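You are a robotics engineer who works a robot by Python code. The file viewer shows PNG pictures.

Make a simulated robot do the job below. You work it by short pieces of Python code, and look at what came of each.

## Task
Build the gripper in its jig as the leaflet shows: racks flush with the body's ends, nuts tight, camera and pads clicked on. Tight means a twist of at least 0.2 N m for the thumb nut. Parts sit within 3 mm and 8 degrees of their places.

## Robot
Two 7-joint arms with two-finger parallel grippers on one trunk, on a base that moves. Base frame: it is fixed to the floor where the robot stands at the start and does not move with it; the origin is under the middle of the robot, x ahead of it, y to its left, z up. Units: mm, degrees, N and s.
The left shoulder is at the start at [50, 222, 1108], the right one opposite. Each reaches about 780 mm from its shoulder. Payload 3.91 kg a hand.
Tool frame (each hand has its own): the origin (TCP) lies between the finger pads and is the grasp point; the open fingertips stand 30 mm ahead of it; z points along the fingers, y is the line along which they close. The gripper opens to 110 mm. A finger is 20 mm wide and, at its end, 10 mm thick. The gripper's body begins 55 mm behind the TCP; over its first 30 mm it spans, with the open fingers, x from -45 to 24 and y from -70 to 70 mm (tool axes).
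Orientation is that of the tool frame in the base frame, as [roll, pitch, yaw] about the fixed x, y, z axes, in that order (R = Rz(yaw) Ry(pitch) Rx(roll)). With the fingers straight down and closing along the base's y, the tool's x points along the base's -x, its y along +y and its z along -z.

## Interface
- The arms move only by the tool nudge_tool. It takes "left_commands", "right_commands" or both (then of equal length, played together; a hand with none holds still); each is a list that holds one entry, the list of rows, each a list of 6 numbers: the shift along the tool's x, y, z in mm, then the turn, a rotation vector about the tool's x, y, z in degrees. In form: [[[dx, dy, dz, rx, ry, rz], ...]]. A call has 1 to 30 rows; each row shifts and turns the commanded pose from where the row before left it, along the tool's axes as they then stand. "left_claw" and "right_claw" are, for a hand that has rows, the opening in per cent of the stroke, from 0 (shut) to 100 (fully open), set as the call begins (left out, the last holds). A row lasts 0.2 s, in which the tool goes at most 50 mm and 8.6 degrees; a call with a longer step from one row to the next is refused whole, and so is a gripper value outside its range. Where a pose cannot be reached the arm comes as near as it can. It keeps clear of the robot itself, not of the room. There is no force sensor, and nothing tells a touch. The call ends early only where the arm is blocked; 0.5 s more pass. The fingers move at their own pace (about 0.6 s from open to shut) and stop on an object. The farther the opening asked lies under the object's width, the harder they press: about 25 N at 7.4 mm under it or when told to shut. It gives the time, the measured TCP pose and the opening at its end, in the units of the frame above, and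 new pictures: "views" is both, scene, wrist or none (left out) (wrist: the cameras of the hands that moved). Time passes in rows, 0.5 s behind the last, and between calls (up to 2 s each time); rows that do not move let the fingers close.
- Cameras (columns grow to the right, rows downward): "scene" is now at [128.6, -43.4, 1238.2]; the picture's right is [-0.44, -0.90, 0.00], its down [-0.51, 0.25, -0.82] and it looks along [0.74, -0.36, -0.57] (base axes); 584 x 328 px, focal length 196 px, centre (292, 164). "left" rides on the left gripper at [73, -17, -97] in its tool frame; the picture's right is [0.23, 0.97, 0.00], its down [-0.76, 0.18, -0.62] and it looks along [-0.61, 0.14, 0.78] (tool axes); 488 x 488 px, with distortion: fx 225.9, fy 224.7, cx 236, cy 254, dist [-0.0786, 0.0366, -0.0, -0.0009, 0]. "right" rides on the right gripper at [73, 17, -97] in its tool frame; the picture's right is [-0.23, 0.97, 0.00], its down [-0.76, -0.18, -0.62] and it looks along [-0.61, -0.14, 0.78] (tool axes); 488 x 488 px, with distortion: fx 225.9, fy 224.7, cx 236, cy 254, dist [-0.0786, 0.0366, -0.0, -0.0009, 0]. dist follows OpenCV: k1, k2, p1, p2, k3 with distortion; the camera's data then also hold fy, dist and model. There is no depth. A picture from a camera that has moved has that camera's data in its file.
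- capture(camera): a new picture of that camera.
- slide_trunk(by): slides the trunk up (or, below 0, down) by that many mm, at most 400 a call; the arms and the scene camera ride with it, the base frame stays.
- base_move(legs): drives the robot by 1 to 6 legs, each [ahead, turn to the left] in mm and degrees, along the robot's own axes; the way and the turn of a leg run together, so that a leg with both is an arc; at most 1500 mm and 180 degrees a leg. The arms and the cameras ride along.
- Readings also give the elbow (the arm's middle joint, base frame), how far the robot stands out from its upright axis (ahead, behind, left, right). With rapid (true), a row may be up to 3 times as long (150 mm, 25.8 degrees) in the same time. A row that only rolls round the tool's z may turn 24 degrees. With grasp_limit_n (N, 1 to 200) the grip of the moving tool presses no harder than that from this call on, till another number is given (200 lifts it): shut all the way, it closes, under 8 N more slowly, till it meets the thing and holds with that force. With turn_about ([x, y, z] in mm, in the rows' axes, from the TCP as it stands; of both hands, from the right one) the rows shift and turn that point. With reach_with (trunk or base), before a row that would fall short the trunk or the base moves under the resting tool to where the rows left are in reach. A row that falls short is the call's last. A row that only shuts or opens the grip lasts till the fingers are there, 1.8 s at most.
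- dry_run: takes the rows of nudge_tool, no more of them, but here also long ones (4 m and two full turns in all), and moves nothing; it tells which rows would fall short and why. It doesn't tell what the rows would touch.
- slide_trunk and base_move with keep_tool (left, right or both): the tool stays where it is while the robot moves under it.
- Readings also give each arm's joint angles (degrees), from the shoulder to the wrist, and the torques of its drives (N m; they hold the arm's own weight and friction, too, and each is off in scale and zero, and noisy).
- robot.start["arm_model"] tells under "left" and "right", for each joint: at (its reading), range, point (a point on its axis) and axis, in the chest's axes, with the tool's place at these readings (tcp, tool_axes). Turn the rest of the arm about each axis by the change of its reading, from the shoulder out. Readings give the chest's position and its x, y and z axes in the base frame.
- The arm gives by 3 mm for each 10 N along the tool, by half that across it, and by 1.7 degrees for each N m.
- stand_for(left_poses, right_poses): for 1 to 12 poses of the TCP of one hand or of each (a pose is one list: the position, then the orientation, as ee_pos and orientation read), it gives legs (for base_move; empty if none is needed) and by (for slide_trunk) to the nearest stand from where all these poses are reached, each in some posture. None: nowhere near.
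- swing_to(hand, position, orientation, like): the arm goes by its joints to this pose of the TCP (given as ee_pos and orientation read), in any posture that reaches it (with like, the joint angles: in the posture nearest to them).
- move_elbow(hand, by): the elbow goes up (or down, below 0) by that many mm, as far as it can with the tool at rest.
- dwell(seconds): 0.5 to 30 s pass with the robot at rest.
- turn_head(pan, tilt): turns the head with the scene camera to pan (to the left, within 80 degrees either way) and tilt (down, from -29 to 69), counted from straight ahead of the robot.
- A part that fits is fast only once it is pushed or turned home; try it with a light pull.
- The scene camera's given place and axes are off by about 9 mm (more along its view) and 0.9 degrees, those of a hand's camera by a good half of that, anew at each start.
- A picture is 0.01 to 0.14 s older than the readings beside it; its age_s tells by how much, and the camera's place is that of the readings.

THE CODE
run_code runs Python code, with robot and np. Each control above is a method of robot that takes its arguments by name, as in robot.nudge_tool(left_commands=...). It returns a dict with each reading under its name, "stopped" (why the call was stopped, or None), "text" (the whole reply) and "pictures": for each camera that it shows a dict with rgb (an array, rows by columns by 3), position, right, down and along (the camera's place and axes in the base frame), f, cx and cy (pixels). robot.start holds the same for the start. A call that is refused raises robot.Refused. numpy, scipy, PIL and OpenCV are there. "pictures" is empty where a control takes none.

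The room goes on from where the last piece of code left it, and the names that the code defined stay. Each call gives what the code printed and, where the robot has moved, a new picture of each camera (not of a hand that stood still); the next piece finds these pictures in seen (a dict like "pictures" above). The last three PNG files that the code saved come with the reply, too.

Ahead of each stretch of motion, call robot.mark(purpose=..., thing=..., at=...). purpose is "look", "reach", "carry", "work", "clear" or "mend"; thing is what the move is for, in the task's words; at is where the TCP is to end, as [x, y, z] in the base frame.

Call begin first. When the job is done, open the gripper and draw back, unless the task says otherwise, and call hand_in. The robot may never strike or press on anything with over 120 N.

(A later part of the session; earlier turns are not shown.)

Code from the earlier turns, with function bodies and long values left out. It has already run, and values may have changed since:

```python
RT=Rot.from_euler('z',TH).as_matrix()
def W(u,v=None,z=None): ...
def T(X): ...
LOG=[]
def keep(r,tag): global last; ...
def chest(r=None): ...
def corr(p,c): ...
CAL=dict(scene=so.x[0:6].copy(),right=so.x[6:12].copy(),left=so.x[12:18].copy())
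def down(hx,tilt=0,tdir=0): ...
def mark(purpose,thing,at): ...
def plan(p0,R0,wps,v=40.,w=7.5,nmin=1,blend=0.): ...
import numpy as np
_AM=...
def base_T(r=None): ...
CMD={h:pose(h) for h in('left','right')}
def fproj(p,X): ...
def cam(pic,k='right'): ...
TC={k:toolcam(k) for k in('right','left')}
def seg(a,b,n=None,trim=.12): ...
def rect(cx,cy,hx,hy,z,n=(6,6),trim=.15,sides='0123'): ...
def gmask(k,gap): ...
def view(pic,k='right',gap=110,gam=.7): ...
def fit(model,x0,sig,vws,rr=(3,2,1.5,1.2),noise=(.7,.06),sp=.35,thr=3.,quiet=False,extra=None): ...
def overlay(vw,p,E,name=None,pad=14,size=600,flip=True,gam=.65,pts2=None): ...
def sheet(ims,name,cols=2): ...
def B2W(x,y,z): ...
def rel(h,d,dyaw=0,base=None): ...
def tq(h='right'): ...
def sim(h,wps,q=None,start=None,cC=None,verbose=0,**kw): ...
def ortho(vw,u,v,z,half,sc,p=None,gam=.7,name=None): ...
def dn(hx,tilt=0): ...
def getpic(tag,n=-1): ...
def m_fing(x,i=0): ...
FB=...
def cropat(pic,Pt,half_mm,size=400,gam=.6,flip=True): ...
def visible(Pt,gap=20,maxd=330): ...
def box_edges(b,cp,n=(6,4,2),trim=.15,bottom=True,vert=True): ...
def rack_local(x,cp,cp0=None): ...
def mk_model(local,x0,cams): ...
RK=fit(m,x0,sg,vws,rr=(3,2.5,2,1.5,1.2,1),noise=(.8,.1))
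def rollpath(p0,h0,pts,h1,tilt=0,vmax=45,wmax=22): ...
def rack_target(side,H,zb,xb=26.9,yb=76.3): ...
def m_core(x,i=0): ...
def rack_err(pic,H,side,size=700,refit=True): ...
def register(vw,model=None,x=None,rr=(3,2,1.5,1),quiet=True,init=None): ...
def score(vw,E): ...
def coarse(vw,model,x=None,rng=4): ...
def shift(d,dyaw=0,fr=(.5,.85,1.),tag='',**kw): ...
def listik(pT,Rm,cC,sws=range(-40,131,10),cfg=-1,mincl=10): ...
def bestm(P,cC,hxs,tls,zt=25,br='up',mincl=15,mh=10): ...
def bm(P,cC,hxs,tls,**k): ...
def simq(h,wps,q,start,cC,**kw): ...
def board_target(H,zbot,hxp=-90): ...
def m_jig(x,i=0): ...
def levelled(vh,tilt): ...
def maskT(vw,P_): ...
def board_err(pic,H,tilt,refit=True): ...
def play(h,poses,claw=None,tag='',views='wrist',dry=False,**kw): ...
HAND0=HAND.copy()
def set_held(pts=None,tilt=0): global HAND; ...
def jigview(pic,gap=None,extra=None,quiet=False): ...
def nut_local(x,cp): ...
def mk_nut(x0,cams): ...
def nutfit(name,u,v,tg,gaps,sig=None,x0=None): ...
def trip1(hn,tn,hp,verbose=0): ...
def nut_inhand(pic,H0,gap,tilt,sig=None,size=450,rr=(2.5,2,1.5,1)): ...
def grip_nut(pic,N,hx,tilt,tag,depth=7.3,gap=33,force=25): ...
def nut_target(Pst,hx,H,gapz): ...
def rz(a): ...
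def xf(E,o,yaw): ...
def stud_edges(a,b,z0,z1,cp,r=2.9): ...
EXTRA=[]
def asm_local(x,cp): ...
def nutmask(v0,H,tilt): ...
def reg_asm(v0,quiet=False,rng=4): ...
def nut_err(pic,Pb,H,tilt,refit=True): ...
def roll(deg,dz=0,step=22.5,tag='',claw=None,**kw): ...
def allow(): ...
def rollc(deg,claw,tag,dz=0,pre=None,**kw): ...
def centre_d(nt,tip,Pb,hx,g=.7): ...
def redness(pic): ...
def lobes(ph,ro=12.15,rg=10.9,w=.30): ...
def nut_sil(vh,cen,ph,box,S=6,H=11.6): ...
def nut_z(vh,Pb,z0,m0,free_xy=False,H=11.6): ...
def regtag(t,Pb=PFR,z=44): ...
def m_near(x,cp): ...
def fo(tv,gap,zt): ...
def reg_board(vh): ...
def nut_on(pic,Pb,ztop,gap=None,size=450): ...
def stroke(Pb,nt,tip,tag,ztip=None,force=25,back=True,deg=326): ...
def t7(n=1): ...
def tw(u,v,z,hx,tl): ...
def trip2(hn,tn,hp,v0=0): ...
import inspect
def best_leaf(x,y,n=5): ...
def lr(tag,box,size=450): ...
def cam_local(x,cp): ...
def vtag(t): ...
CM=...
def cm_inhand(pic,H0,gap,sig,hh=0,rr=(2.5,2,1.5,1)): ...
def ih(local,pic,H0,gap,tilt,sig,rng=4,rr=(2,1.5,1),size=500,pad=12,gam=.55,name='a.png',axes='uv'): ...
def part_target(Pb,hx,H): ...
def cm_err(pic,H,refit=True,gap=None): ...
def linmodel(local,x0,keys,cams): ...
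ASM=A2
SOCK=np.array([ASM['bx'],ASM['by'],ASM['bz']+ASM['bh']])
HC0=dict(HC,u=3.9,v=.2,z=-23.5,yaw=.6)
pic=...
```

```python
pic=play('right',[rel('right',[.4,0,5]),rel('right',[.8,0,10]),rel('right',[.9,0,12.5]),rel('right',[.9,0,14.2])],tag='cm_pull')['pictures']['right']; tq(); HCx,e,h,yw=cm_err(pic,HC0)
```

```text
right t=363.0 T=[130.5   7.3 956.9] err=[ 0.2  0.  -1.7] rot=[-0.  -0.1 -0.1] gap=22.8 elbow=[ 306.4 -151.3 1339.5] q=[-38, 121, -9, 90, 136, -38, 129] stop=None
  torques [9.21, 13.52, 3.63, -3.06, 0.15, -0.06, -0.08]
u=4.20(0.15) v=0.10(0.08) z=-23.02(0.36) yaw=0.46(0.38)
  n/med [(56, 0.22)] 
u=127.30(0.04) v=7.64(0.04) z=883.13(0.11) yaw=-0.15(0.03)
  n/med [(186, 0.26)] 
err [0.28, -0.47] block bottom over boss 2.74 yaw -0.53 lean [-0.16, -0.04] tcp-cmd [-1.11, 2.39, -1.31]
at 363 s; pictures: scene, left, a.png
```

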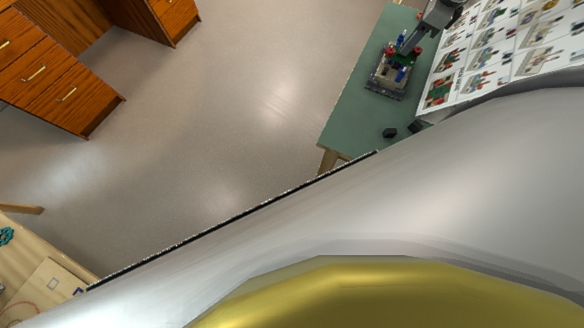

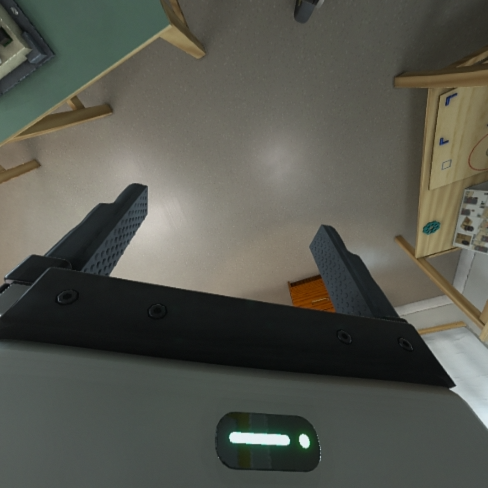

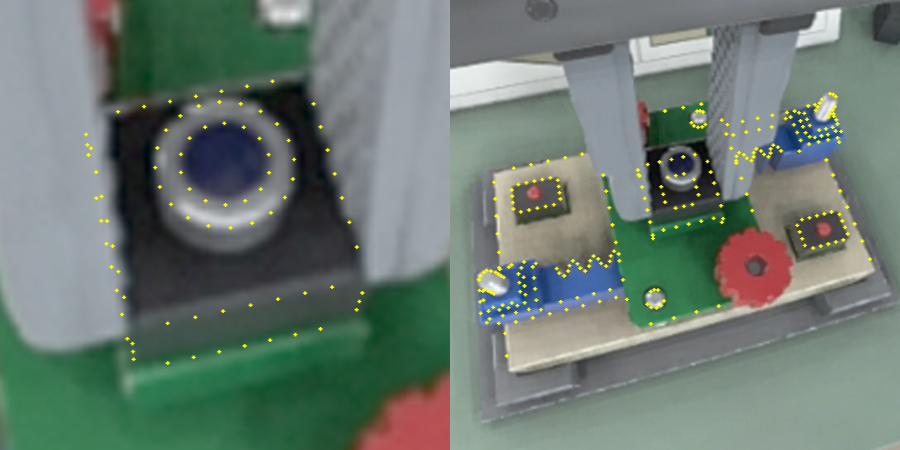

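```python
print(FB); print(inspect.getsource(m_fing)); 
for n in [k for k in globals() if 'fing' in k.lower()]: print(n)
print(visible([478,-100,870]))
ims=[]
for tag in ['bo_pre','bo_at','pin_pre','n1_pre','cm_at','cm_pre']:
    ims.append(cropat(getpic(tag),[480,-100,880],55,450))
sheet(ims,'a.png',3)
print(RK); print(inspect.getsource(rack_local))
```

```text
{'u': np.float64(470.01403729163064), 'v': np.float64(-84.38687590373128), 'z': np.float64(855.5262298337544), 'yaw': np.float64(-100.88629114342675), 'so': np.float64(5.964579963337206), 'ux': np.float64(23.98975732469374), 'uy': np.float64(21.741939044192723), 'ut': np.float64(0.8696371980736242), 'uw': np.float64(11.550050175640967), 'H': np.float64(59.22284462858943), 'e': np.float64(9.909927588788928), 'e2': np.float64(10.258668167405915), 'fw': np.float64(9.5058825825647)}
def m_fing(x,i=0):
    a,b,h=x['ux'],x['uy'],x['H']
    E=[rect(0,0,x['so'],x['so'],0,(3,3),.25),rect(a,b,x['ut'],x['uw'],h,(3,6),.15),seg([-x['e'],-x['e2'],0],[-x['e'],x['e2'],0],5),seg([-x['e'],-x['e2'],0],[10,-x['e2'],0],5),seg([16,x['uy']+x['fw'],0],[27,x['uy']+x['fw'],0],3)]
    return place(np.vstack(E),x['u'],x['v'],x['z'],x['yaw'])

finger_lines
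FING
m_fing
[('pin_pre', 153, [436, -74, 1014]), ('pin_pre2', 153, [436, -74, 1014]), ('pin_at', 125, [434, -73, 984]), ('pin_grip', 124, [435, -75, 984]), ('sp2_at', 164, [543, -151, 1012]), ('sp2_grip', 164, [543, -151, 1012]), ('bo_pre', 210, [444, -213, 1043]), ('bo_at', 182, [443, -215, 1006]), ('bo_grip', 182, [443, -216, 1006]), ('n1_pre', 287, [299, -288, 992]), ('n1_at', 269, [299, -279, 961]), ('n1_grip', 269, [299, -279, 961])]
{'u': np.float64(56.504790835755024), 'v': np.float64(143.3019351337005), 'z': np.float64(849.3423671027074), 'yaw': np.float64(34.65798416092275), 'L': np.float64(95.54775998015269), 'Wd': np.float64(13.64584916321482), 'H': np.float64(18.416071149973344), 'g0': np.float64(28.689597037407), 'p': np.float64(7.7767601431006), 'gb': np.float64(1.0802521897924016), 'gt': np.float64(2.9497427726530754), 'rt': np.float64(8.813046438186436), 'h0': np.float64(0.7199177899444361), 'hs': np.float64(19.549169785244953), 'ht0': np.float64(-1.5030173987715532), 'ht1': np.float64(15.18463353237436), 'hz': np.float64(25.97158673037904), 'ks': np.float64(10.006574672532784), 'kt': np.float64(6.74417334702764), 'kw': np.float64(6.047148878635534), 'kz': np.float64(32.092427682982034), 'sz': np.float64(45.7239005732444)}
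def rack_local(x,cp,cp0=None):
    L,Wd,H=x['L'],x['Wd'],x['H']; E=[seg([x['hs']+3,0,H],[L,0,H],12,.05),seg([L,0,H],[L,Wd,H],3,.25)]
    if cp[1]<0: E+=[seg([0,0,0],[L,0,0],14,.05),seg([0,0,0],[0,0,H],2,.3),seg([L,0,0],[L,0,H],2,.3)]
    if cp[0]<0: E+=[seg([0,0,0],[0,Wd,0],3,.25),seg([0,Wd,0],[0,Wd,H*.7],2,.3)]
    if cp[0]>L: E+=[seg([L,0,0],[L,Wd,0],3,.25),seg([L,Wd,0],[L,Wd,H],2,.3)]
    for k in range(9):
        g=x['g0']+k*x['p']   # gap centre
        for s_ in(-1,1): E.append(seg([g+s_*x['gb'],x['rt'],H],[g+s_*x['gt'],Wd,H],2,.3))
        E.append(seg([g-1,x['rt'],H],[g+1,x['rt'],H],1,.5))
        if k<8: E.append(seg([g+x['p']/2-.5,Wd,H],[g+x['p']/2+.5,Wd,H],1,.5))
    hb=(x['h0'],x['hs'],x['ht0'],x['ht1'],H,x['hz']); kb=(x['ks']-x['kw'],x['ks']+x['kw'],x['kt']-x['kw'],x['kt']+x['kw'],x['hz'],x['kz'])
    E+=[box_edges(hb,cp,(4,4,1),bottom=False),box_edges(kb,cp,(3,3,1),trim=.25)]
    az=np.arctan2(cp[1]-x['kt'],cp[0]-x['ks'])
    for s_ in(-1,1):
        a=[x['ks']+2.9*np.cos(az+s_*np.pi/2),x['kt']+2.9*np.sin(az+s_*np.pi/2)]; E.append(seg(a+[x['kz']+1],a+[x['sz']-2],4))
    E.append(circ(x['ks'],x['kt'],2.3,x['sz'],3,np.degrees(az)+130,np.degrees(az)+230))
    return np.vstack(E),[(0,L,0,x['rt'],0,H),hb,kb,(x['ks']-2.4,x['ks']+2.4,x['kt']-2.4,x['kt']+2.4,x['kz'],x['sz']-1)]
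at 363 s; pictures: a.png
```

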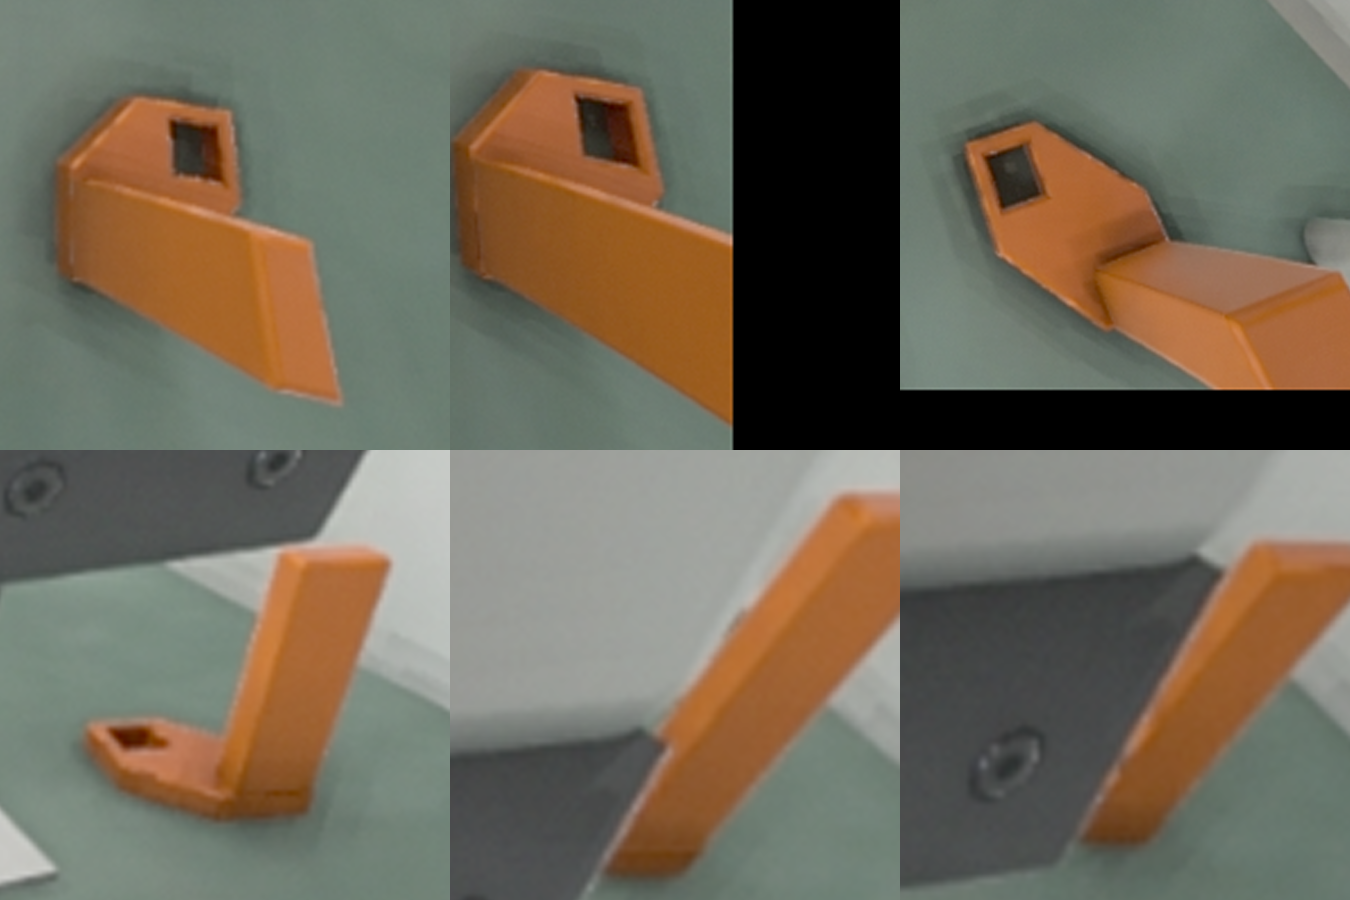

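```python
ims=[]
for tag in ['bo_pre','bo_at','pin_pre','n1_pre']:
    ims.append(ortho(vtag(tag),478,-98,855.5,35,8,gam=.7))
sheet(ims,'a.png',2)
print(visible([170,280,870]))
ims=[]
for tag in ['rkL_pre','sp3_hover','cm_in1','n2_g6']:
    ims.append(cropat(getpic(tag),[170,280,880],70,450))
sheet(ims,'b.png',2)
```

```text
[]
at 363 s; pictures: a.png, b.png
```

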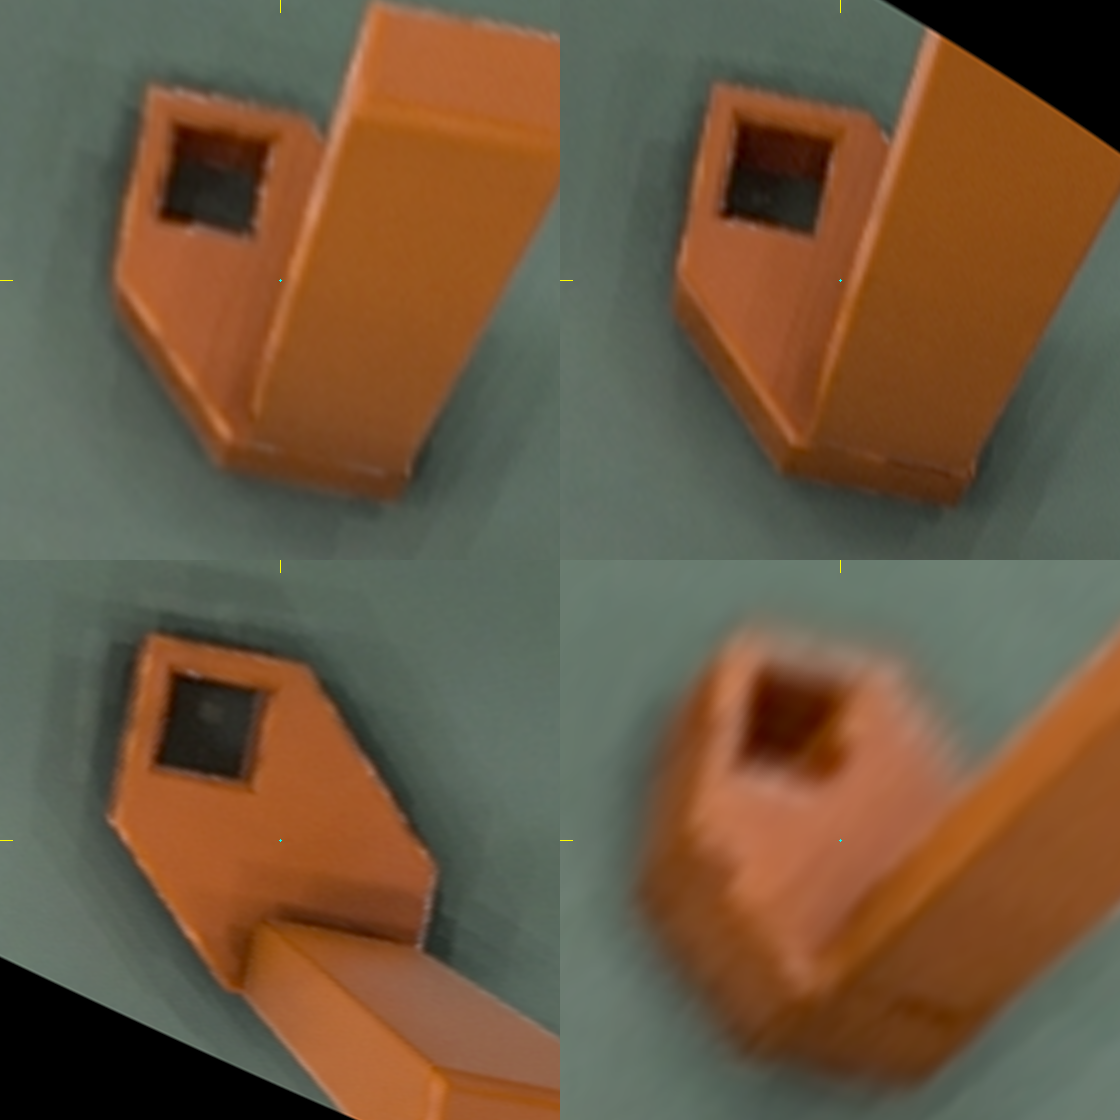

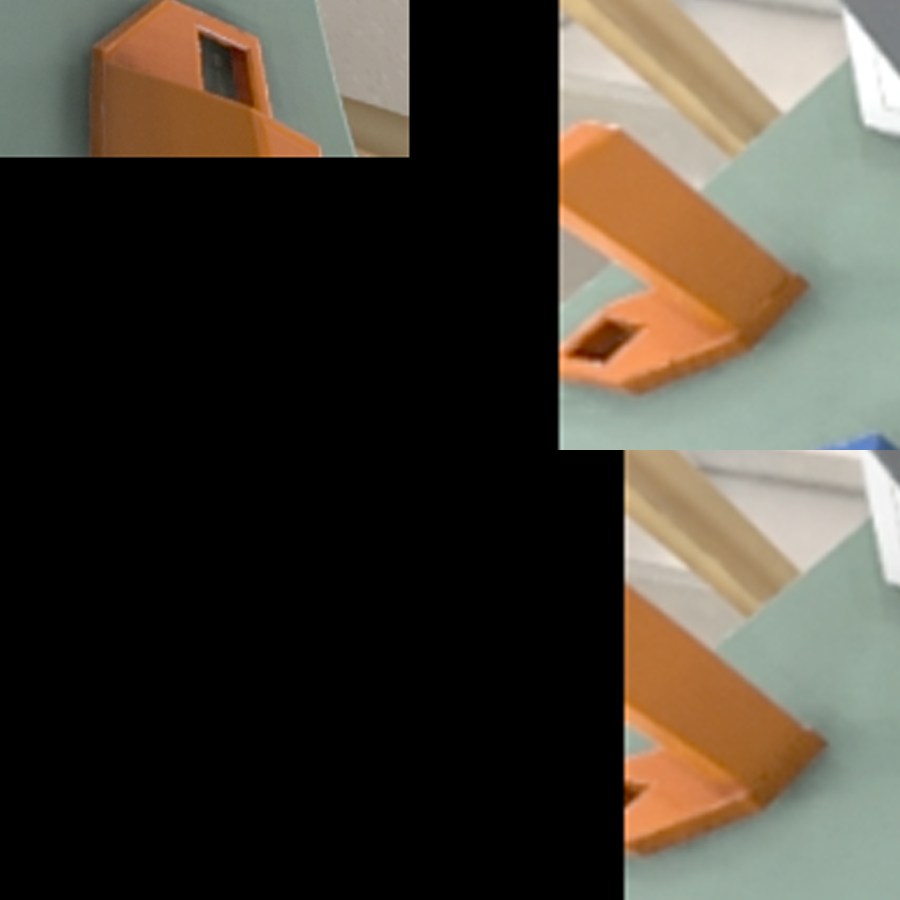

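```python
def fg_local(x,cp):
    P_=np.array([(-x['e'],-x['e2']),(x['x5'],-x['e2']),(x['x4'],x['y4']),(x['x4'],x['y3']),(x['x3'],x['y3']),(-x['e'],x['y2'])]); t=x['t']; E=[]
    for i in range(6):
        a,b=P_[i],P_[(i+1)%6]; n=np.array([b[1]-a[1],a[0]-b[0]])
        if i!=2: E.append(seg([*a,0],[*b,0],6,.12))
        if n@(cp[:2]-a)>0: E.append(seg([*a,-t],[*b,-t],6,.12))
    E.append(rect(0,0,x['so'],x['so'],0,(4,4),.2))
    b=(x['ux']-x['ut'],x['ux']+x['ut'],x['uy']-x['uw'],x['uy']+x['uw'],0,x['H']); E.append(box_edges(b,cp,(3,6,10),bottom=False))
    return np.vstack(E),[b]
FG=dict(u=470,v=-84.3,z=855.5,yaw=-100.9,so=6.2,e=9.8,e2=10.4,x5=13.7,x4=32,y4=8.5,y3=30.5,x3=11.6,y2=10.2,t=6,ux=26.6,uy=20.5,ut=4.6,uw=9.7,H=59)
tags=['bo_pre','bo_at','pin_pre','n1_pre','pin_at']; vs=[vtag(t) for t in tags]
for it in range(2):
    m=mk_model(fg_local,FG,[T(v['p']['position']) for v in vs])
    FG=fit(m,FG,dict(u=1.5,v=1.5,z=.7,yaw=1,so=.5,e=.5,e2=.5,x5=1,x4=1,y4=1,y3=1,x3=1,y2=.5,t=.5,ux=1,uy=1,ut=.5,uw=.5,H=3),vs,noise=(.8,.15))
sheet([overlay(v,c,m(FG,i),size=450,pad=8) for i,(v,c) in enumerate(zip(vs,fit.cams))],'a.png',3)
```

```text
u=470.01(0.43) v=-84.70(0.45) z=855.42(0.51) yaw=-100.72(0.13) so=5.94(0.03) e=9.98(0.07) e2=10.21(0.07) x5=14.16(0.12) x4=32.36(0.17) y4=7.68(0.15) y3=31.14(0.14) x3=12.44(0.20) y2=10.05(0.15) t=6.18(0.14) ux=27.14(0.12) uy=19.92(0.10) ut=5.05(0.04) uw=9.97(0.04) H=60.33(0.31)
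  n/med [(87, 0.17), (77, 0.11), (90, 0.21), (85, 0.25), (71, 0.26)] ('dcam', [[0.1, 0.7, 0.1], [-0.0, 0.6, -0.2], [1.1, -0.2, -0.0], [-0.7, -0.1, -0.0], [-0.5, -0.9, 0.2]])
u=469.90(0.43) v=-84.84(0.45) z=855.52(0.51) yaw=-100.22(0.12) so=5.93(0.03) e=9.97(0.07) e2=10.17(0.07) x5=14.21(0.12) x4=32.57(0.17) y4=7.51(0.15) y3=30.87(0.14) x3=12.77(0.20) y2=10.01(0.16) t=6.14(0.14) ux=27.47(0.12) uy=19.71(0.10) ut=5.04(0.04) uw=9.97(0.04) H=60.96(0.32)
  n/med [(88, 0.15), (77, 0.1), (85, 0.2), (86, 0.24), (71, 0.19)] ('dcam', [[0.2, 0.8, 0.8], [0.1, 0.3, -0.1], [0.3, -0.0, -0.6], [-0.6, -0.3, 0.0], [-0.1, -0.8, -0.3]])
at 363 s; pictures: a.png
```

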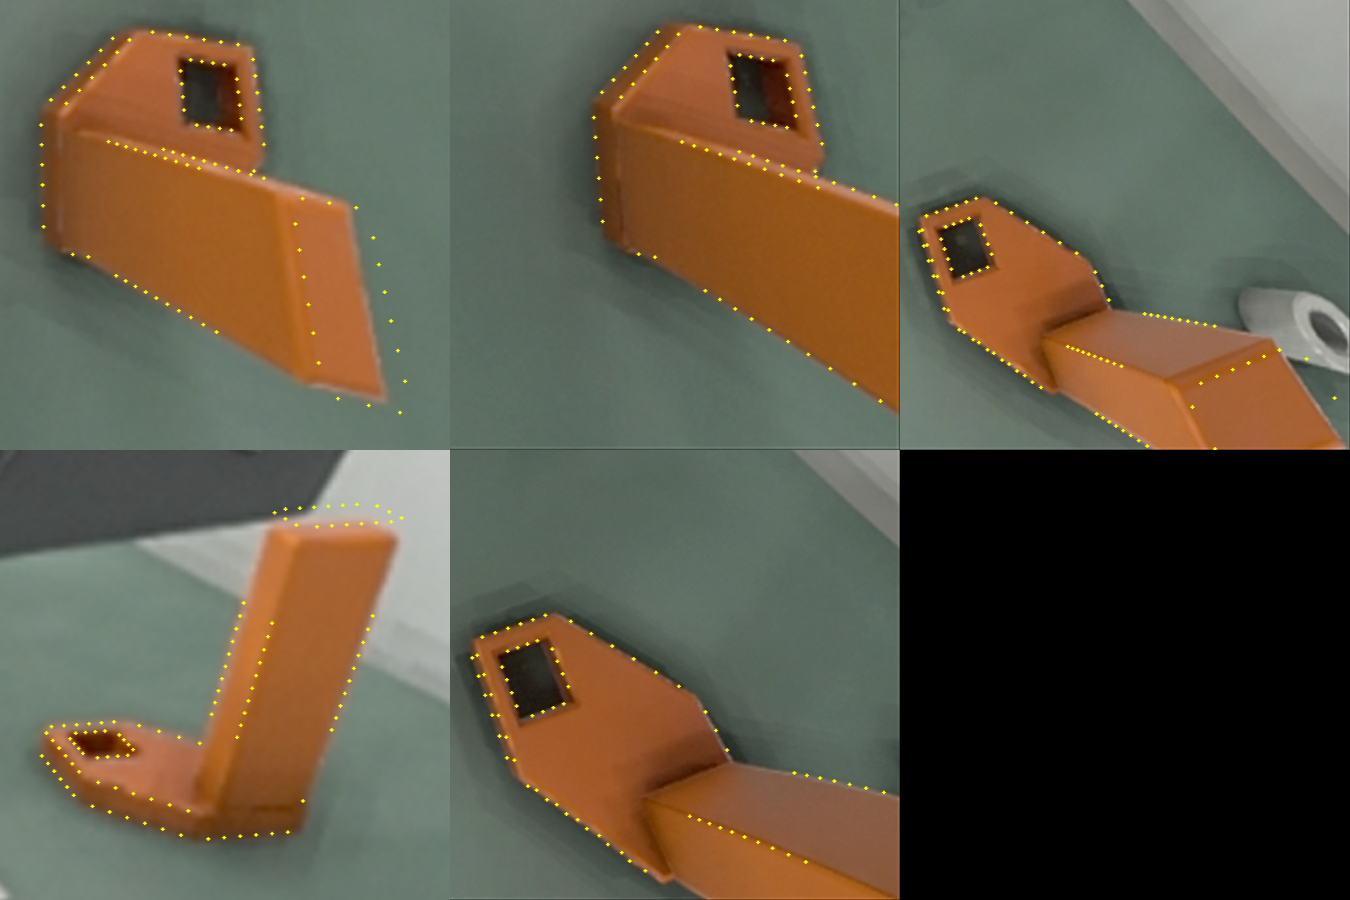

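```python
FG['H']=56
for it in range(2):
    m=mk_model(fg_local,FG,[T(v['p']['position']) for v in vs])
    FG=fit(m,FG,dict(u=1.5,v=1.5,z=.7,yaw=1,so=.5,e=.5,e2=.5,x5=1,x4=1,y4=1,y3=1,x3=1,y2=.5,t=.5,ux=1,uy=1,ut=.5,uw=.5,H=3),vs,noise=(.8,.15))
sheet([overlay(v,c,m(FG,i),size=450,pad=8) for i,(v,c) in enumerate(zip(vs,fit.cams))],'a.png',3)
print(HAND0.round().tolist())
```

```text
u=470.13(0.43) v=-84.40(0.45) z=855.35(0.51) yaw=-100.12(0.12) so=5.95(0.03) e=10.01(0.07) e2=10.19(0.07) x5=14.26(0.12) x4=32.65(0.17) y4=7.46(0.14) y3=30.94(0.14) x3=12.74(0.20) y2=10.08(0.15) t=6.12(0.14) ux=27.56(0.12) uy=19.58(0.10) ut=5.06(0.03) uw=9.96(0.04) H=57.45(0.25)
  n/med [(96, 0.16), (78, 0.1), (92, 0.19), (86, 0.21), (72, 0.2)] ('dcam', [[0.1, 0.4, -0.1], [0.0, 0.7, -0.2], [0.4, -0.7, 0.5], [-0.6, -0.1, 0.0], [-0.0, -0.4, 0.0]])
u=470.18(0.43) v=-84.44(0.45) z=855.19(0.51) yaw=-100.11(0.12) so=5.96(0.03) e=10.02(0.07) e2=10.20(0.07) x5=14.28(0.12) x4=32.67(0.17) y4=7.45(0.15) y3=31.06(0.14) x3=12.78(0.20) y2=10.11(0.15) t=6.10(0.14) ux=27.56(0.12) uy=19.56(0.10) ut=5.06(0.03) uw=9.96(0.04) H=57.47(0.25)
  n/med [(97, 0.16), (79, 0.11), (93, 0.18), (87, 0.21), (72, 0.2)] ('dcam', [[0.1, 0.4, -0.2], [0.0, 0.7, -0.3], [0.4, -0.5, 0.7], [-0.6, -0.1, -0.1], [-0.0, -0.4, 0.1]])
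[[-45.0, -54.0, -55.0], [-45.0, -54.0, -85.0], [-45.0, 0.0, -55.0], [-45.0, 0.0, -85.0], [-45.0, 54.0, -55.0], [-45.0, 54.0, -85.0], [24.0, -54.0, -55.0], [24.0, -54.0, -85.0], [24.0, 0.0, -55.0], [24.0, 0.0, -85.0], [24.0, 54.0, -55.0], [24.0, 54.0, -85.0], [-48.0, -60.0, -120.0], [-48.0, 0.0, -120.0], [-48.0, 60.0, -120.0], [40.0, -60.0, -120.0], [40.0, 0.0, -120.0], [40.0, 60.0, -120.0], [97.0, -10.0, -82.0], [97.0, -10.0, -130.0], [97.0, 45.0, -82.0], [97.0, 45.0, -130.0], [0.0, -35.0, 30.0], [0.0, -35.0, 0.0], [0.0, -35.0, -30.0], [0.0, 35.0, 30.0], [0.0, 35.0, 0.0], [0.0, 35.0, -30.0]]
at 363 s; pictures: a.png
```

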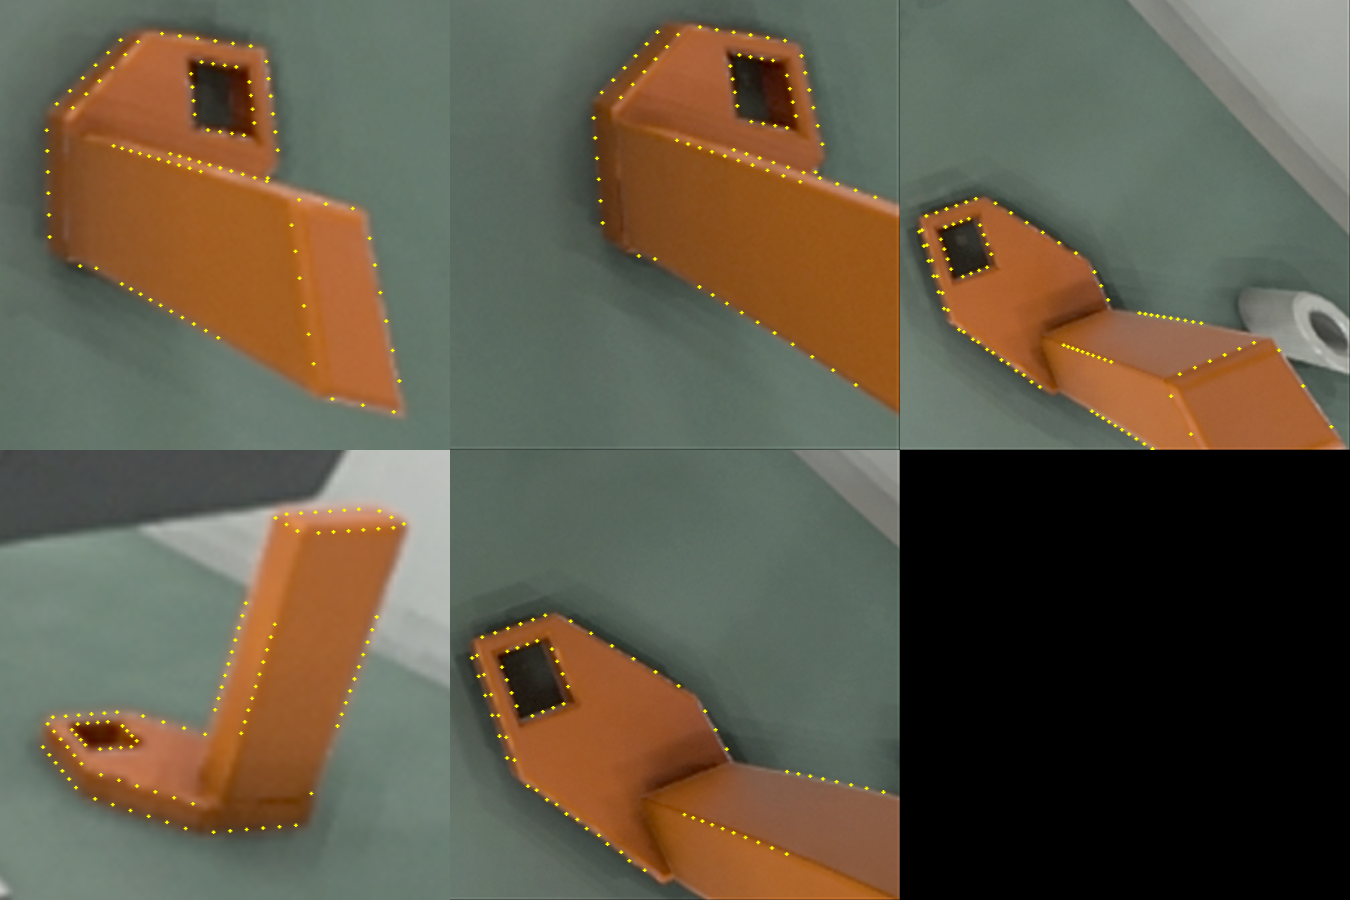

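```python
out=[]
for e in LOG:
    if e['cam']!='right': continue
    c=cam(e['p'],'right'); X=W(150,290,860); d=X-c['position']
    if d@c['along']<30: continue
    uv=fproj(c,X[None])[0]
    if 5<uv[0]<483 and 5<uv[1]<483 and not gmask('right',e['r']['right_finger_gap'])[int(uv[1]),int(uv[0])]: out.append((round(np.linalg.norm(d)),e['tag'],uv.round().tolist()))
print(sorted(out)[:25])
ims=[ortho(vtag(t),165,285,855.4,50,5) for t in ['rkL_pre','sp3_hover','n2_g6','sp3_rel']]; sheet(ims,'a.png')
```

```text
[(209, 'rkL_pre', [90.0, 31.0]), (266, 'sw2_pre', [322.0, 277.0]), (352, 'sp3_in1', [478.0, 239.0]), (357, 'sp3_hover', [469.0, 234.0]), (397, 'n1_t1', [32.0, 290.0]), (470, 'sp2_up', [372.0, 243.0]), (489, 'rkL_up', [45.0, 310.0]), (514, 'turn2', [373.0, 138.0]), (537, 'base6', [364.0, 201.0]), (578, 'turn3', [323.0, 225.0]), (596, 'over1', [430.0, 162.0]), (815, 'base5', [94.0, 306.0])]
at 363 s; pictures: a.png
```

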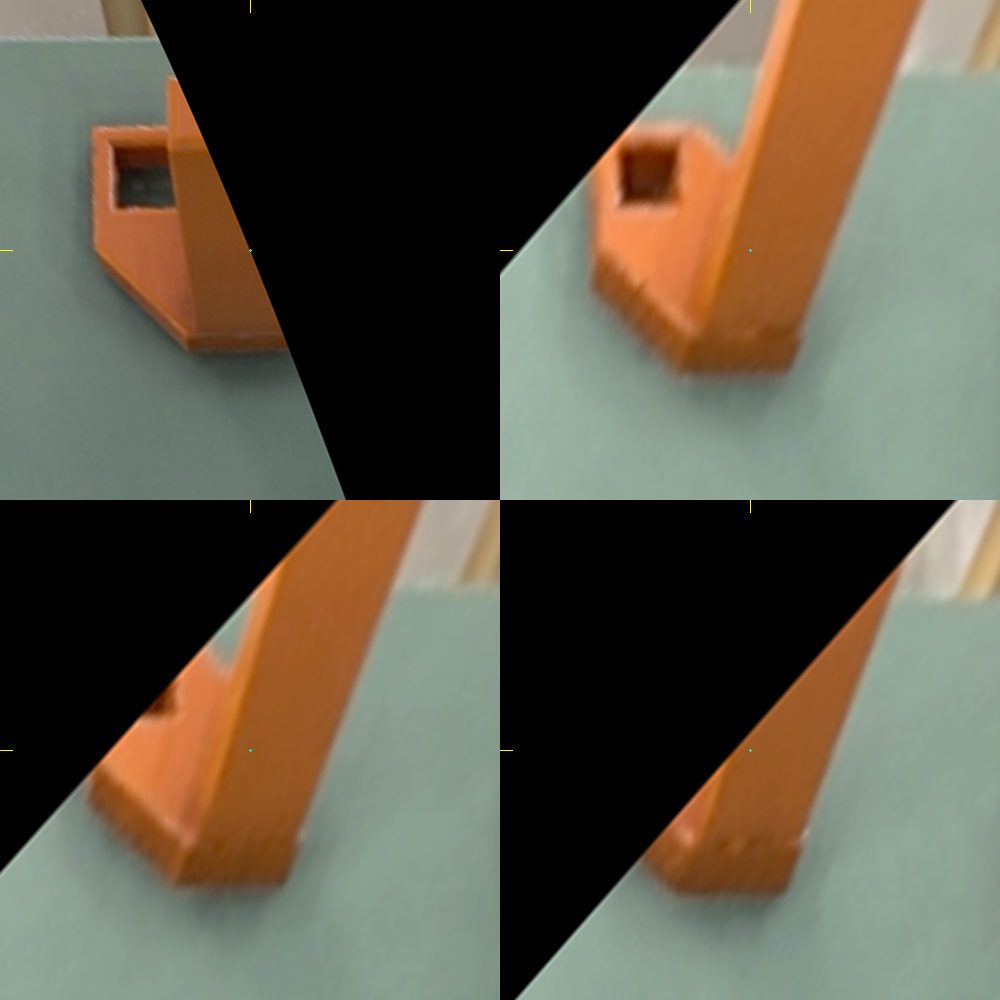

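```python
FL=dict(FG,u=144,v=299.6,z=855.3,yaw=-89)
vs=[vtag(t) for t in ['rkL_pre','sp3_hover','sw2_pre']]
m=mk_model(fg_local,FL,[T(v['p']['position']) for v in vs]); FL=fit(m,FL,dict(u=1.5,v=1.5,z=.5,yaw=2),vs,noise=(1.,.15))
sheet([overlay(v,c,m(FL,i),size=400,pad=8) for i,(v,c) in enumerate(zip(vs,fit.cams))],'a.png',3)
def upr(F,dz=0): return np.array([F['u'],F['v'],F['z']])+rz(F['yaw'])@np.array([FG['ux'],FG['uy'],FG['H']+dz])
print(upr(FL),upr(FG))
def rack_key(which):
    yaw,o=(90,[ASM['rxb'],ASM['rb'],ASM['rz']]) if which=='b' else (-90,[ASM['rxf'],ASM['rf'],ASM['rz']])
    return rz(yaw)@np.array([RK['ks'],RK['kt'],RK['hz']])+o,yaw
def fpose(which):
    k,yaw=rack_key(which); p=T(B2W(*k)); return dict(FG,u=p[0],v=p[1],z=p[2]+FG['t'],yaw=yaw)
for w in 'bf': print(w,rack_key(w),upr(fpose(w)))
print(base_T())
```

```text
u=144.88(0.63) v=299.91(0.67) z=855.26(0.41) yaw=-88.36(0.16)
  n/med [(55, 0.16), (78, 0.16), (47, 0.14)] ('dcam', [[0.8, 0.4, -0.8], [-0.0, -0.8, 1.0], [-1.2, 0.3, -0.0]])
[165.2 272.9 912.7] [ 484.6 -115.   912.7]
b (array([ 19.2, -64.9,  27.3]), 90) [124.9 -28.3 974.5]
f (array([-18.9,  66.4,  27.3]), -90) [126.   47.9 974.5]
(np.float64(133.77224515535403), np.float64(-624.8376080439588), np.float64(141.96374779492245))
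at 363 s; pictures: a.png
```

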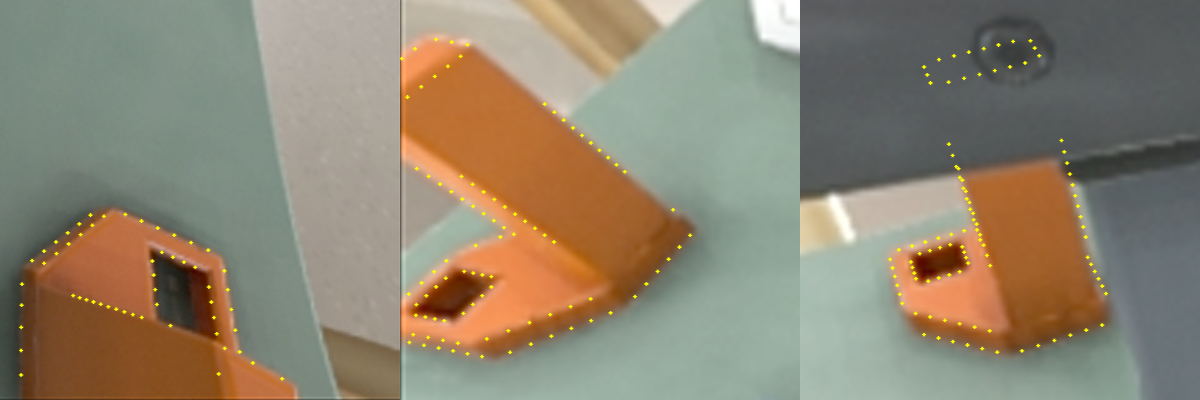

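```python
set_held()
q0=np.array(last['right_joint angles'],float); p0=T(CMD['right'][0]); print(p0,q0)
def fg_tcp(F,hx,tl,depth=26):
    """TCP with the true tips depth under the upright's top, pads centred on it"""
    return upr(F,-depth/2)-(dn(hx,tl)@np.array([-1.4,0,32.8-depth/2/np.cos(np.radians(tl))]))@RT
hxB=FG['yaw']-90+360
for tl in (0,-6,6):
  g=fg_tcp(FG,hxB,tl); 
  wps=[tw(p0[0],p0[1],995,179,-10),tw(150,-105,995,179,-6),tw(215,-205,958,179,0),tw(290,-212,945,176,0),tw(400,-215,965,173,tl*.5),tw(g[0]-10,g[1]-30,g[2]+48,hxB,tl),tw(g[0],g[1],g[2]+40,hxB,tl)]
  q,i=simq('right',wps,q0,CMD['right'],chest()); print(tl,g.round(1),q.round().tolist(),i)
  q2,i=simq('right',[tw(*g,hxB,tl)],q,wps[-1],chest()); print('   at',q2.round().tolist(),i)
g=fg_tcp(FG,hxB,0); wps=[tw(p0[0],p0[1],995,179,-10),tw(150,-105,995,179,-6),tw(215,-205,958,179,0),tw(290,-212,945,176,0),tw(400,-215,965,173,0),tw(g[0]-10,g[1]-30,g[2]+48,hxB,0),tw(g[0],g[1],g[2]+40,hxB,0)]
sim('right',wps,verbose=2)
```

```text
[130.3   7.2 958.6] [-37.8 121.2  -8.7  90.2 136.3 -37.9 128.7]
0 [ 483.2 -114.8  919.5] [32.0, 130.0, -100.0, 101.0, 134.0, -34.0, 95.0] {'arm': 29, 'hand': -1, 'err': np.float64(8.4), 'jm': 0, 'j6': 1, 'j4': 142, 'dq': 48, 'sw': 24}
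   at [33.0, 123.0, -104.0, 98.0, 134.0, -29.0, 96.0] {'arm': 57, 'hand': 27, 'err': np.float64(0.0), 'jm': 20, 'j6': 29, 'j4': 100, 'dq': 3, 'sw': 22}
-6 [ 485.3 -115.1  919.4] [43.0, 131.0, -105.0, 98.0, 136.0, -39.0, 89.0] {'arm': 36, 'hand': 1, 'err': np.float64(8.5), 'jm': 0, 'j6': 1, 'j4': 142, 'dq': 47, 'sw': 32}
   at [46.0, 126.0, -111.0, 95.0, 136.0, -35.0, 89.0] {'arm': 45, 'hand': 36, 'err': np.float64(0.0), 'jm': 19, 'j6': 35, 'j4': 97, 'dq': 3, 'sw': 29}
6 [ 481.2 -114.4  919.1] [18.0, 129.0, -93.0, 104.0, 134.0, -29.0, 101.0] {'arm': 20, 'hand': -2, 'err': np.float64(8.3), 'jm': 0, 'j6': 1, 'j4': 142, 'dq': 48, 'sw': 16}
   at [17.0, 122.0, -95.0, 101.0, 133.0, -24.0, 103.0] {'arm': 36, 'hand': 19, 'err': np.float64(0.0), 'jm': 22, 'j6': 24, 'j4': 102, 'dq': 3, 'sw': 13}
   [130, 7, 969] [-35, 122, -10, 91, 136, -39, 129] sw 36 el [307, -155, 1347] cl 131 114 e 0.0
   [133, -10, 991] [-27, 125, -16, 97, 136, -39, 131] sw 36 el [313, -168, 1370] cl 140 123 e 0.0
   [140, -45, 995] [-22, 129, -22, 107, 135, -35, 136] sw 32 el [311, -181, 1393] cl 139 121 e 0.0
   [147, -84, 995] [-19, 134, -27, 116, 133, -29, 140] sw 28 el [302, -194, 1415] cl 135 116 e 0.0
   [161, -120, 989] [-19, 139, -31, 124, 130, -22, 144] sw 22 el [288, -204, 1431] cl 123 103 e 0.0
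   [181, -152, 978] [-22, 143, -34, 131, 126, -14, 149] sw 15 el [267, -209, 1440] cl 106 83 e 0.0
   [202, -183, 966] [-27, 147, -37, 138, 103, -5, 172] sw 7 el [240, -207, 1441] cl 94 61 e 0.2
   [230, -204, 956] [-29, 147, -43, 139, 99, -1, 172] sw 1 el [236, -202, 1437] cl 76 36 e 8.7
   [267, -210, 949] [-30, 144, -52, 141, 146, 8, 119] sw -5 el [248, -194, 1427] cl 58 26 e 0.0
   [307, -212, 949] [-22, 139, -64, 140, 141, 6, 115] sw -4 el [289, -201, 1427] cl 41 25 e 0.0
   [346, -214, 955] [-10, 137, -77, 137, 135, 1, 112] sw -1 el [335, -225, 1433] cl 36 26 e 0.0
   [384, -212, 962] [5, 137, -90, 133, 131, -6, 107] sw 5 el [378, -259, 1437] cl 35 17 e 0.0
   [417, -197, 965] [16, 138, -97, 126, 131, -15, 102] sw 12 el [409, -285, 1430] cl 31 11 e 0.0
   [446, -170, 967] [23, 136, -99, 118, 134, -23, 98] sw 17 el [430, -295, 1416] cl 32 3 e 0.0
   [471, -141, 965] [27, 133, -100, 108, 136, -29, 95] sw 20 el [443, -292, 1399] cl 46 5 e 0.0
   [483, -115, 959] [29, 129, -99, 101, 137, -33, 93] sw 22 el [449, -282, 1382] cl 57 17 e 0.0
 sim: arm 29 hand -1 err 8.7 jm 0 elbow_u 449 sw 22 q [29, 129, -99, 101, 137, -33, 93]
at 363 s; pictures: none, as the robot has not moved
```

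```python
def tw2(u,v,z,hx,tl,td): return (W(u,v,z),down(hx,tl,td))
tlB=-4; g=fg_tcp(FG,hxB,tlB)
for lean,vv,zz in [(10,-235,945),(14,-248,945),(14,-240,935),(18,-255,945),(18,-262,955)]:
    wps=[tw(p0[0],p0[1],992,179,-10),tw2(140,-105,990,179,10,-140),tw2(195,vv+20,zz+8,179,lean,-100),tw2(290,vv,zz,178,lean,-100),tw2(420,vv,zz+12,174,lean*.7,-120),tw2(g[0]+5,g[1]-65,g[2]+48,hxB,5,-160),tw(g[0],g[1],g[2]+42,hxB,tlB)]
    q,i=simq('right',wps,q0,CMD['right'],chest()); print(lean,vv,zz,q.round().tolist(),i)
```

```text
10 -235 945 [39.0, 131.0, -103.0, 99.0, 136.0, -38.0, 91.0] {'arm': 35, 'hand': 11, 'err': np.float64(0.0), 'jm': 8, 'j6': 10, 'j4': 138, 'dq': 9, 'sw': 29}
14 -248 945 [36.0, 131.0, -103.0, 99.0, 139.0, -37.0, 89.0] {'arm': 36, 'hand': 14, 'err': np.float64(0.0), 'jm': 8, 'j6': 15, 'j4': 138, 'dq': 9, 'sw': 27}
14 -240 935 [36.0, 131.0, -103.0, 99.0, 140.0, -37.0, 89.0] {'arm': 27, 'hand': 14, 'err': np.float64(0.0), 'jm': 9, 'j6': 15, 'j4': 136, 'dq': 9, 'sw': 27}
18 -255 945 [34.0, 130.0, -102.0, 99.0, 142.0, -36.0, 87.0] {'arm': 33, 'hand': 16, 'err': np.float64(0.0), 'jm': 8, 'j6': 20, 'j4': 137, 'dq': 9, 'sw': 25}
18 -262 955 [34.0, 130.0, -102.0, 99.0, 142.0, -36.0, 87.0] {'arm': 42, 'hand': 17, 'err': np.float64(0.0), 'jm': 7, 'j6': 21, 'j4': 139, 'dq': 9, 'sw': 25}
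at 363 s; pictures: none, as the robot has not moved
```

```python
tlB=-10; g=fg_tcp(FG,hxB,tlB); print(g)
W1=[tw(p0[0],p0[1],990,179,-10),tw2(150,-110,985,179,12,-140)]
W2=[tw2(205,-230,950,179,17,-120),tw2(295,-255,945,178,17,-115),tw2(420,-250,955,174,13,-130),tw2(g[0]+3,g[1]-65,g[2]+40,hxB,10,-170),tw(g[0],g[1],g[2]+38,hxB,tlB)]
qB=sim('right',W1+W2,verbose=2)
qG=sim('right',[tw(*g,hxB,tlB)],q=qB,start=W2[-1],verbose=2)
Fb=fpose('b'); gb=fg_tcp(Fb,0,tlB); print(gb)
print(_AM['right']['rg'])
```

```text
[ 486.6 -115.4  919.2]
   [130, 7, 968] [-35, 122, -10, 91, 136, -39, 129] sw 36 el [307, -155, 1347] cl 131 114 e 0.0
   [134, -13, 987] [-27, 124, -16, 97, 136, -40, 131] sw 37 el [315, -166, 1365] cl 137 120 e 0.0
   [140, -49, 988] [-22, 125, -21, 104, 136, -38, 132] sw 36 el [322, -176, 1378] cl 132 114 e 0.0
   [147, -88, 986] [-18, 127, -26, 112, 136, -36, 134] sw 34 el [327, -184, 1389] cl 126 106 e 0.0
   [158, -125, 980] [-15, 128, -31, 119, 136, -33, 135] sw 32 el [331, -192, 1397] cl 114 93 e 0.0
   [173, -160, 971] [-13, 129, -36, 125, 135, -28, 135] sw 30 el [334, -196, 1402] cl 96 75 e 0.0
   [189, -194, 960] [-13, 130, -41, 131, 133, -24, 135] sw 27 el [335, -198, 1403] cl 84 55 e 0.0
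   [209, -224, 952] [-12, 129, -47, 135, 131, -20, 133] sw 23 el [339, -200, 1403] cl 74 44 e 0.0
   [242, -240, 948] [-8, 130, -57, 137, 130, -18, 127] sw 19 el [352, -208, 1405] cl 62 32 e 0.0
   [280, -250, 946] [-1, 130, -70, 137, 130, -18, 119] sw 16 el [373, -224, 1407] cl 49 32 e 0.0
   [318, -254, 947] [8, 131, -83, 135, 132, -20, 110] sw 15 el [396, -246, 1410] cl 37 49 e 0.0
   [357, -253, 950] [18, 133, -95, 132, 134, -23, 100] sw 15 el [419, -275, 1413] cl 35 33 e 0.0
   [396, -250, 953] [26, 136, -104, 127, 136, -26, 92] sw 17 el [439, -303, 1412] cl 50 42 e 0.0
   [430, -237, 956] [32, 138, -109, 121, 138, -30, 86] sw 19 el [454, -323, 1406] cl 65 29 e 0.0
   [459, -211, 957] [37, 138, -111, 114, 141, -34, 81] sw 23 el [466, -334, 1395] cl 60 22 e 0.0
   [481, -181, 958] [41, 137, -111, 106, 144, -37, 79] sw 26 el [475, -335, 1382] cl 36 38 e 0.0
   [488, -145, 958] [42, 134, -109, 100, 145, -39, 79] sw 28 el [478, -322, 1369] cl 29 31 e 0.0
   [487, -115, 957] [43, 131, -107, 95, 146, -40, 80] sw 30 el [477, -309, 1359] cl 31 32 e 0.0
 sim: arm 29 hand 22 err 0.0 jm 8 elbow_u 478 sw 30 q [43, 131, -107, 95, 146, -40, 80]
   [487, -115, 938] [44, 128, -110, 94, 146, -38, 79] sw 29 el [480, -301, 1348] cl 31 32 e 0.0
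   [487, -115, 919] [46, 125, -113, 93, 146, -36, 79] sw 28 el [481, -293, 1335] cl 31 32 e 0.0
 sim: arm 31 hand 32 err 0.0 jm 18 elbow_u 481 sw 28 q [46, 125, -113, 93, 146, -36, 79]
[122.8 -28.3 981.1]
[[ -66.  170.]
 [ -23.  147.]
 [-147.  147.]
 [   2.  144.]
 [-164.  164.]
 [-115.  115.]
 [-172.  172.]]
at 363 s; pictures: none, as the robot has not moved
```

```python
tlB=-8; g=fg_tcp(FG,hxB,tlB)
W2=[tw2(205,-230,950,179,17,-120),tw2(295,-255,945,178,17,-115),tw2(420,-252,955,174,13,-130),tw2(g[0]+5,g[1]-68,g[2]+40,hxB,9,-165),tw(g[0],g[1],g[2]+38,hxB,tlB)]
W1=[tw(p0[0],p0[1],992,179,-10),tw2(146,-90,988,179,12,-145)]
tc_=corr(TC['right'],CAL['right']); pp,Rr=W1[-1]; Xl=Rr.T@(B2W(0,0,48)-pp); uv=fproj(tc_,Xl[None])[0]; print(uv,gmask('right',33)[int(uv[1]),int(uv[0])])
ps=[CMD['right']]+plan(*CMD['right'],W1,40,7.5,1,.7); print([T(p).round().astype(int).tolist() for p,_ in ps])
mark('clear','camera',W1[-1][0])
pic=play('right',ps,claw=33/1.1,tag='cm_off',grasp_limit_n=25)['pictures']['right']
v0=view(pic,gap=33); m0=v0['m'].copy(); maskT(v0,[T(B2W(a,b,c)) for a in(-12,12) for b in(-12,12) for c in(37,52)]); vh=reg_asm(v0)
o=T(B2W(SOCK[0],SOCK[1],SOCK[2]+12.65)); C0=dict(CM,u=o[0],v=o[1],z=o[2],yaw=ASM['yaw']+ASM['byaw'],hh=0); vv=dict(view(pic,gap=33,gam=.55),p=vh['p'])
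m=mk_model(cam_local,C0,[T(vh['p']['position'])]); C2=fit(m,C0,dict(u=.15,v=.15,z=2,yaw=1),[vv],noise=None); print('gap',C2['z']-o[2])
sheet([overlay(vv,vv['p'],m(C0),None,size=500,pad=12),cropat(pic,o,30,500)],'a.png')
```

```text
[390.1 168.8] 0
[[130, 7, 959], [130, 7, 975], [133, -11, 989], [138, -41, 990], [143, -74, 989], [146, -90, 988]]
right t=364.8 T=[146.6 -89.8 988.1] err=[0.6 0.2 0.1] rot=[ 0.3  0.  -0.3] gap=33.2 elbow=[ 327.1 -187.1 1389.6] q=[-17, 127, -26, 112, 138, -36, 133] stop=None
u=126.81(0.04) v=9.18(0.05) z=881.78(0.11) yaw=0.05(0.04)
  n/med [(206, 0.31)] 
u=124.97(0.08) v=9.29(0.11) z=932.89(0.29) yaw=-0.79(0.39)
  n/med [(78, 0.32)] 
gap 0.9997799011747475
at 365 s; pictures: scene, right, a.png
```

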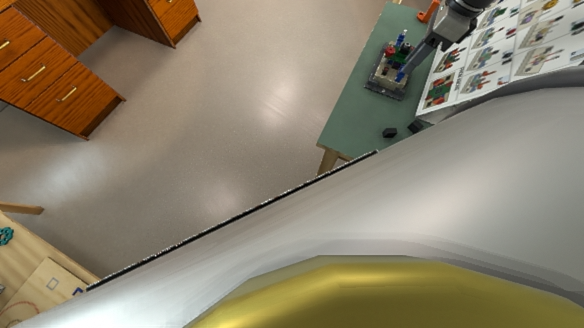

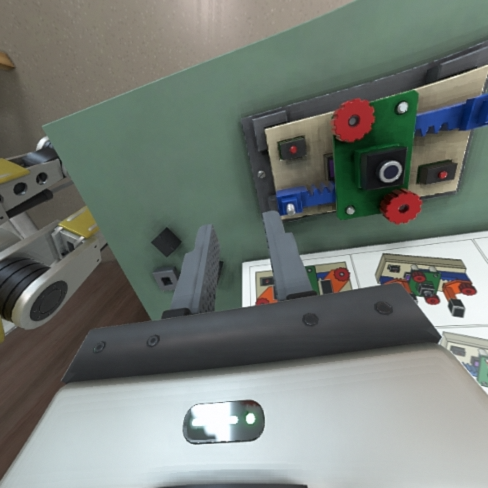

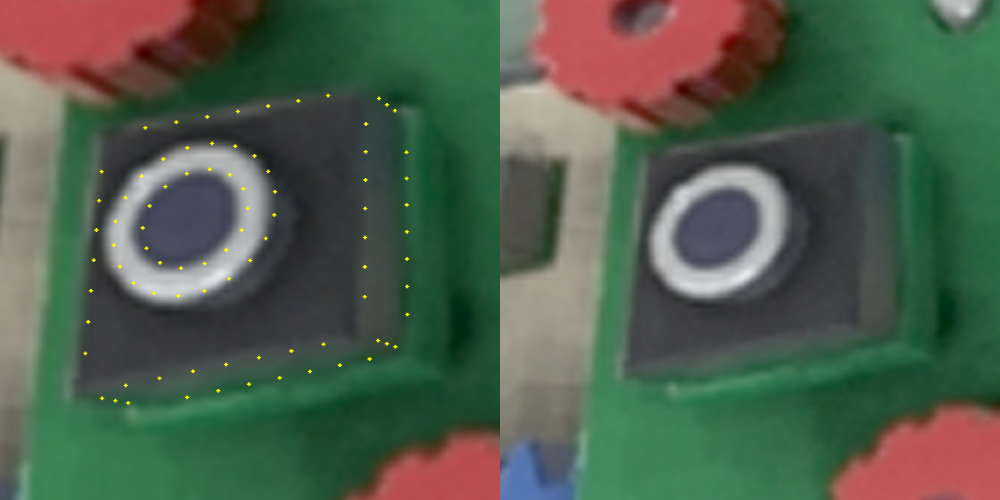

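```python
EXTRA.append(lambda x,cp:(None,[(-12.3,12.3,-12.3,12.3,35.3,49.5),(-6,6,-6,6,49,57)]))
mark('reach','finger',W(*g))
ps=plan(*CMD['right'],W2,36,7,1,1.0); print(len(ps))
t=play('right',ps,dry=True)
if 'every row' in t:
    pic=play('right',ps,tag='fB_pre')['pictures']['right']
    v=view(pic,gap=33); m=mk_model(fg_local,FG,[T(v['p']['position'])])
    F1=fit(m,FG,dict(u=2,v=2,z=1,yaw=1.5),[v],noise=None); overlay(v,v['p'],m(F1),'a.png',size=600)
```

```text
17
every row is in reach
right t=368.7 T=[ 486.  -115.6  956.2] err=[ 0.  -0.4 -1.1] rot=[-0.   0.  -0.2] gap=33.2 elbow=[ 472.9 -306.1 1361.8] q=[41, 130, -106, 97, 142, -39, 84] stop=None
u=471.47(0.14) v=-85.74(0.09) z=854.16(0.41) yaw=-100.07(0.19)
  n/med [(91, 0.22)]
at 369 s; pictures: scene, right, a.png
```

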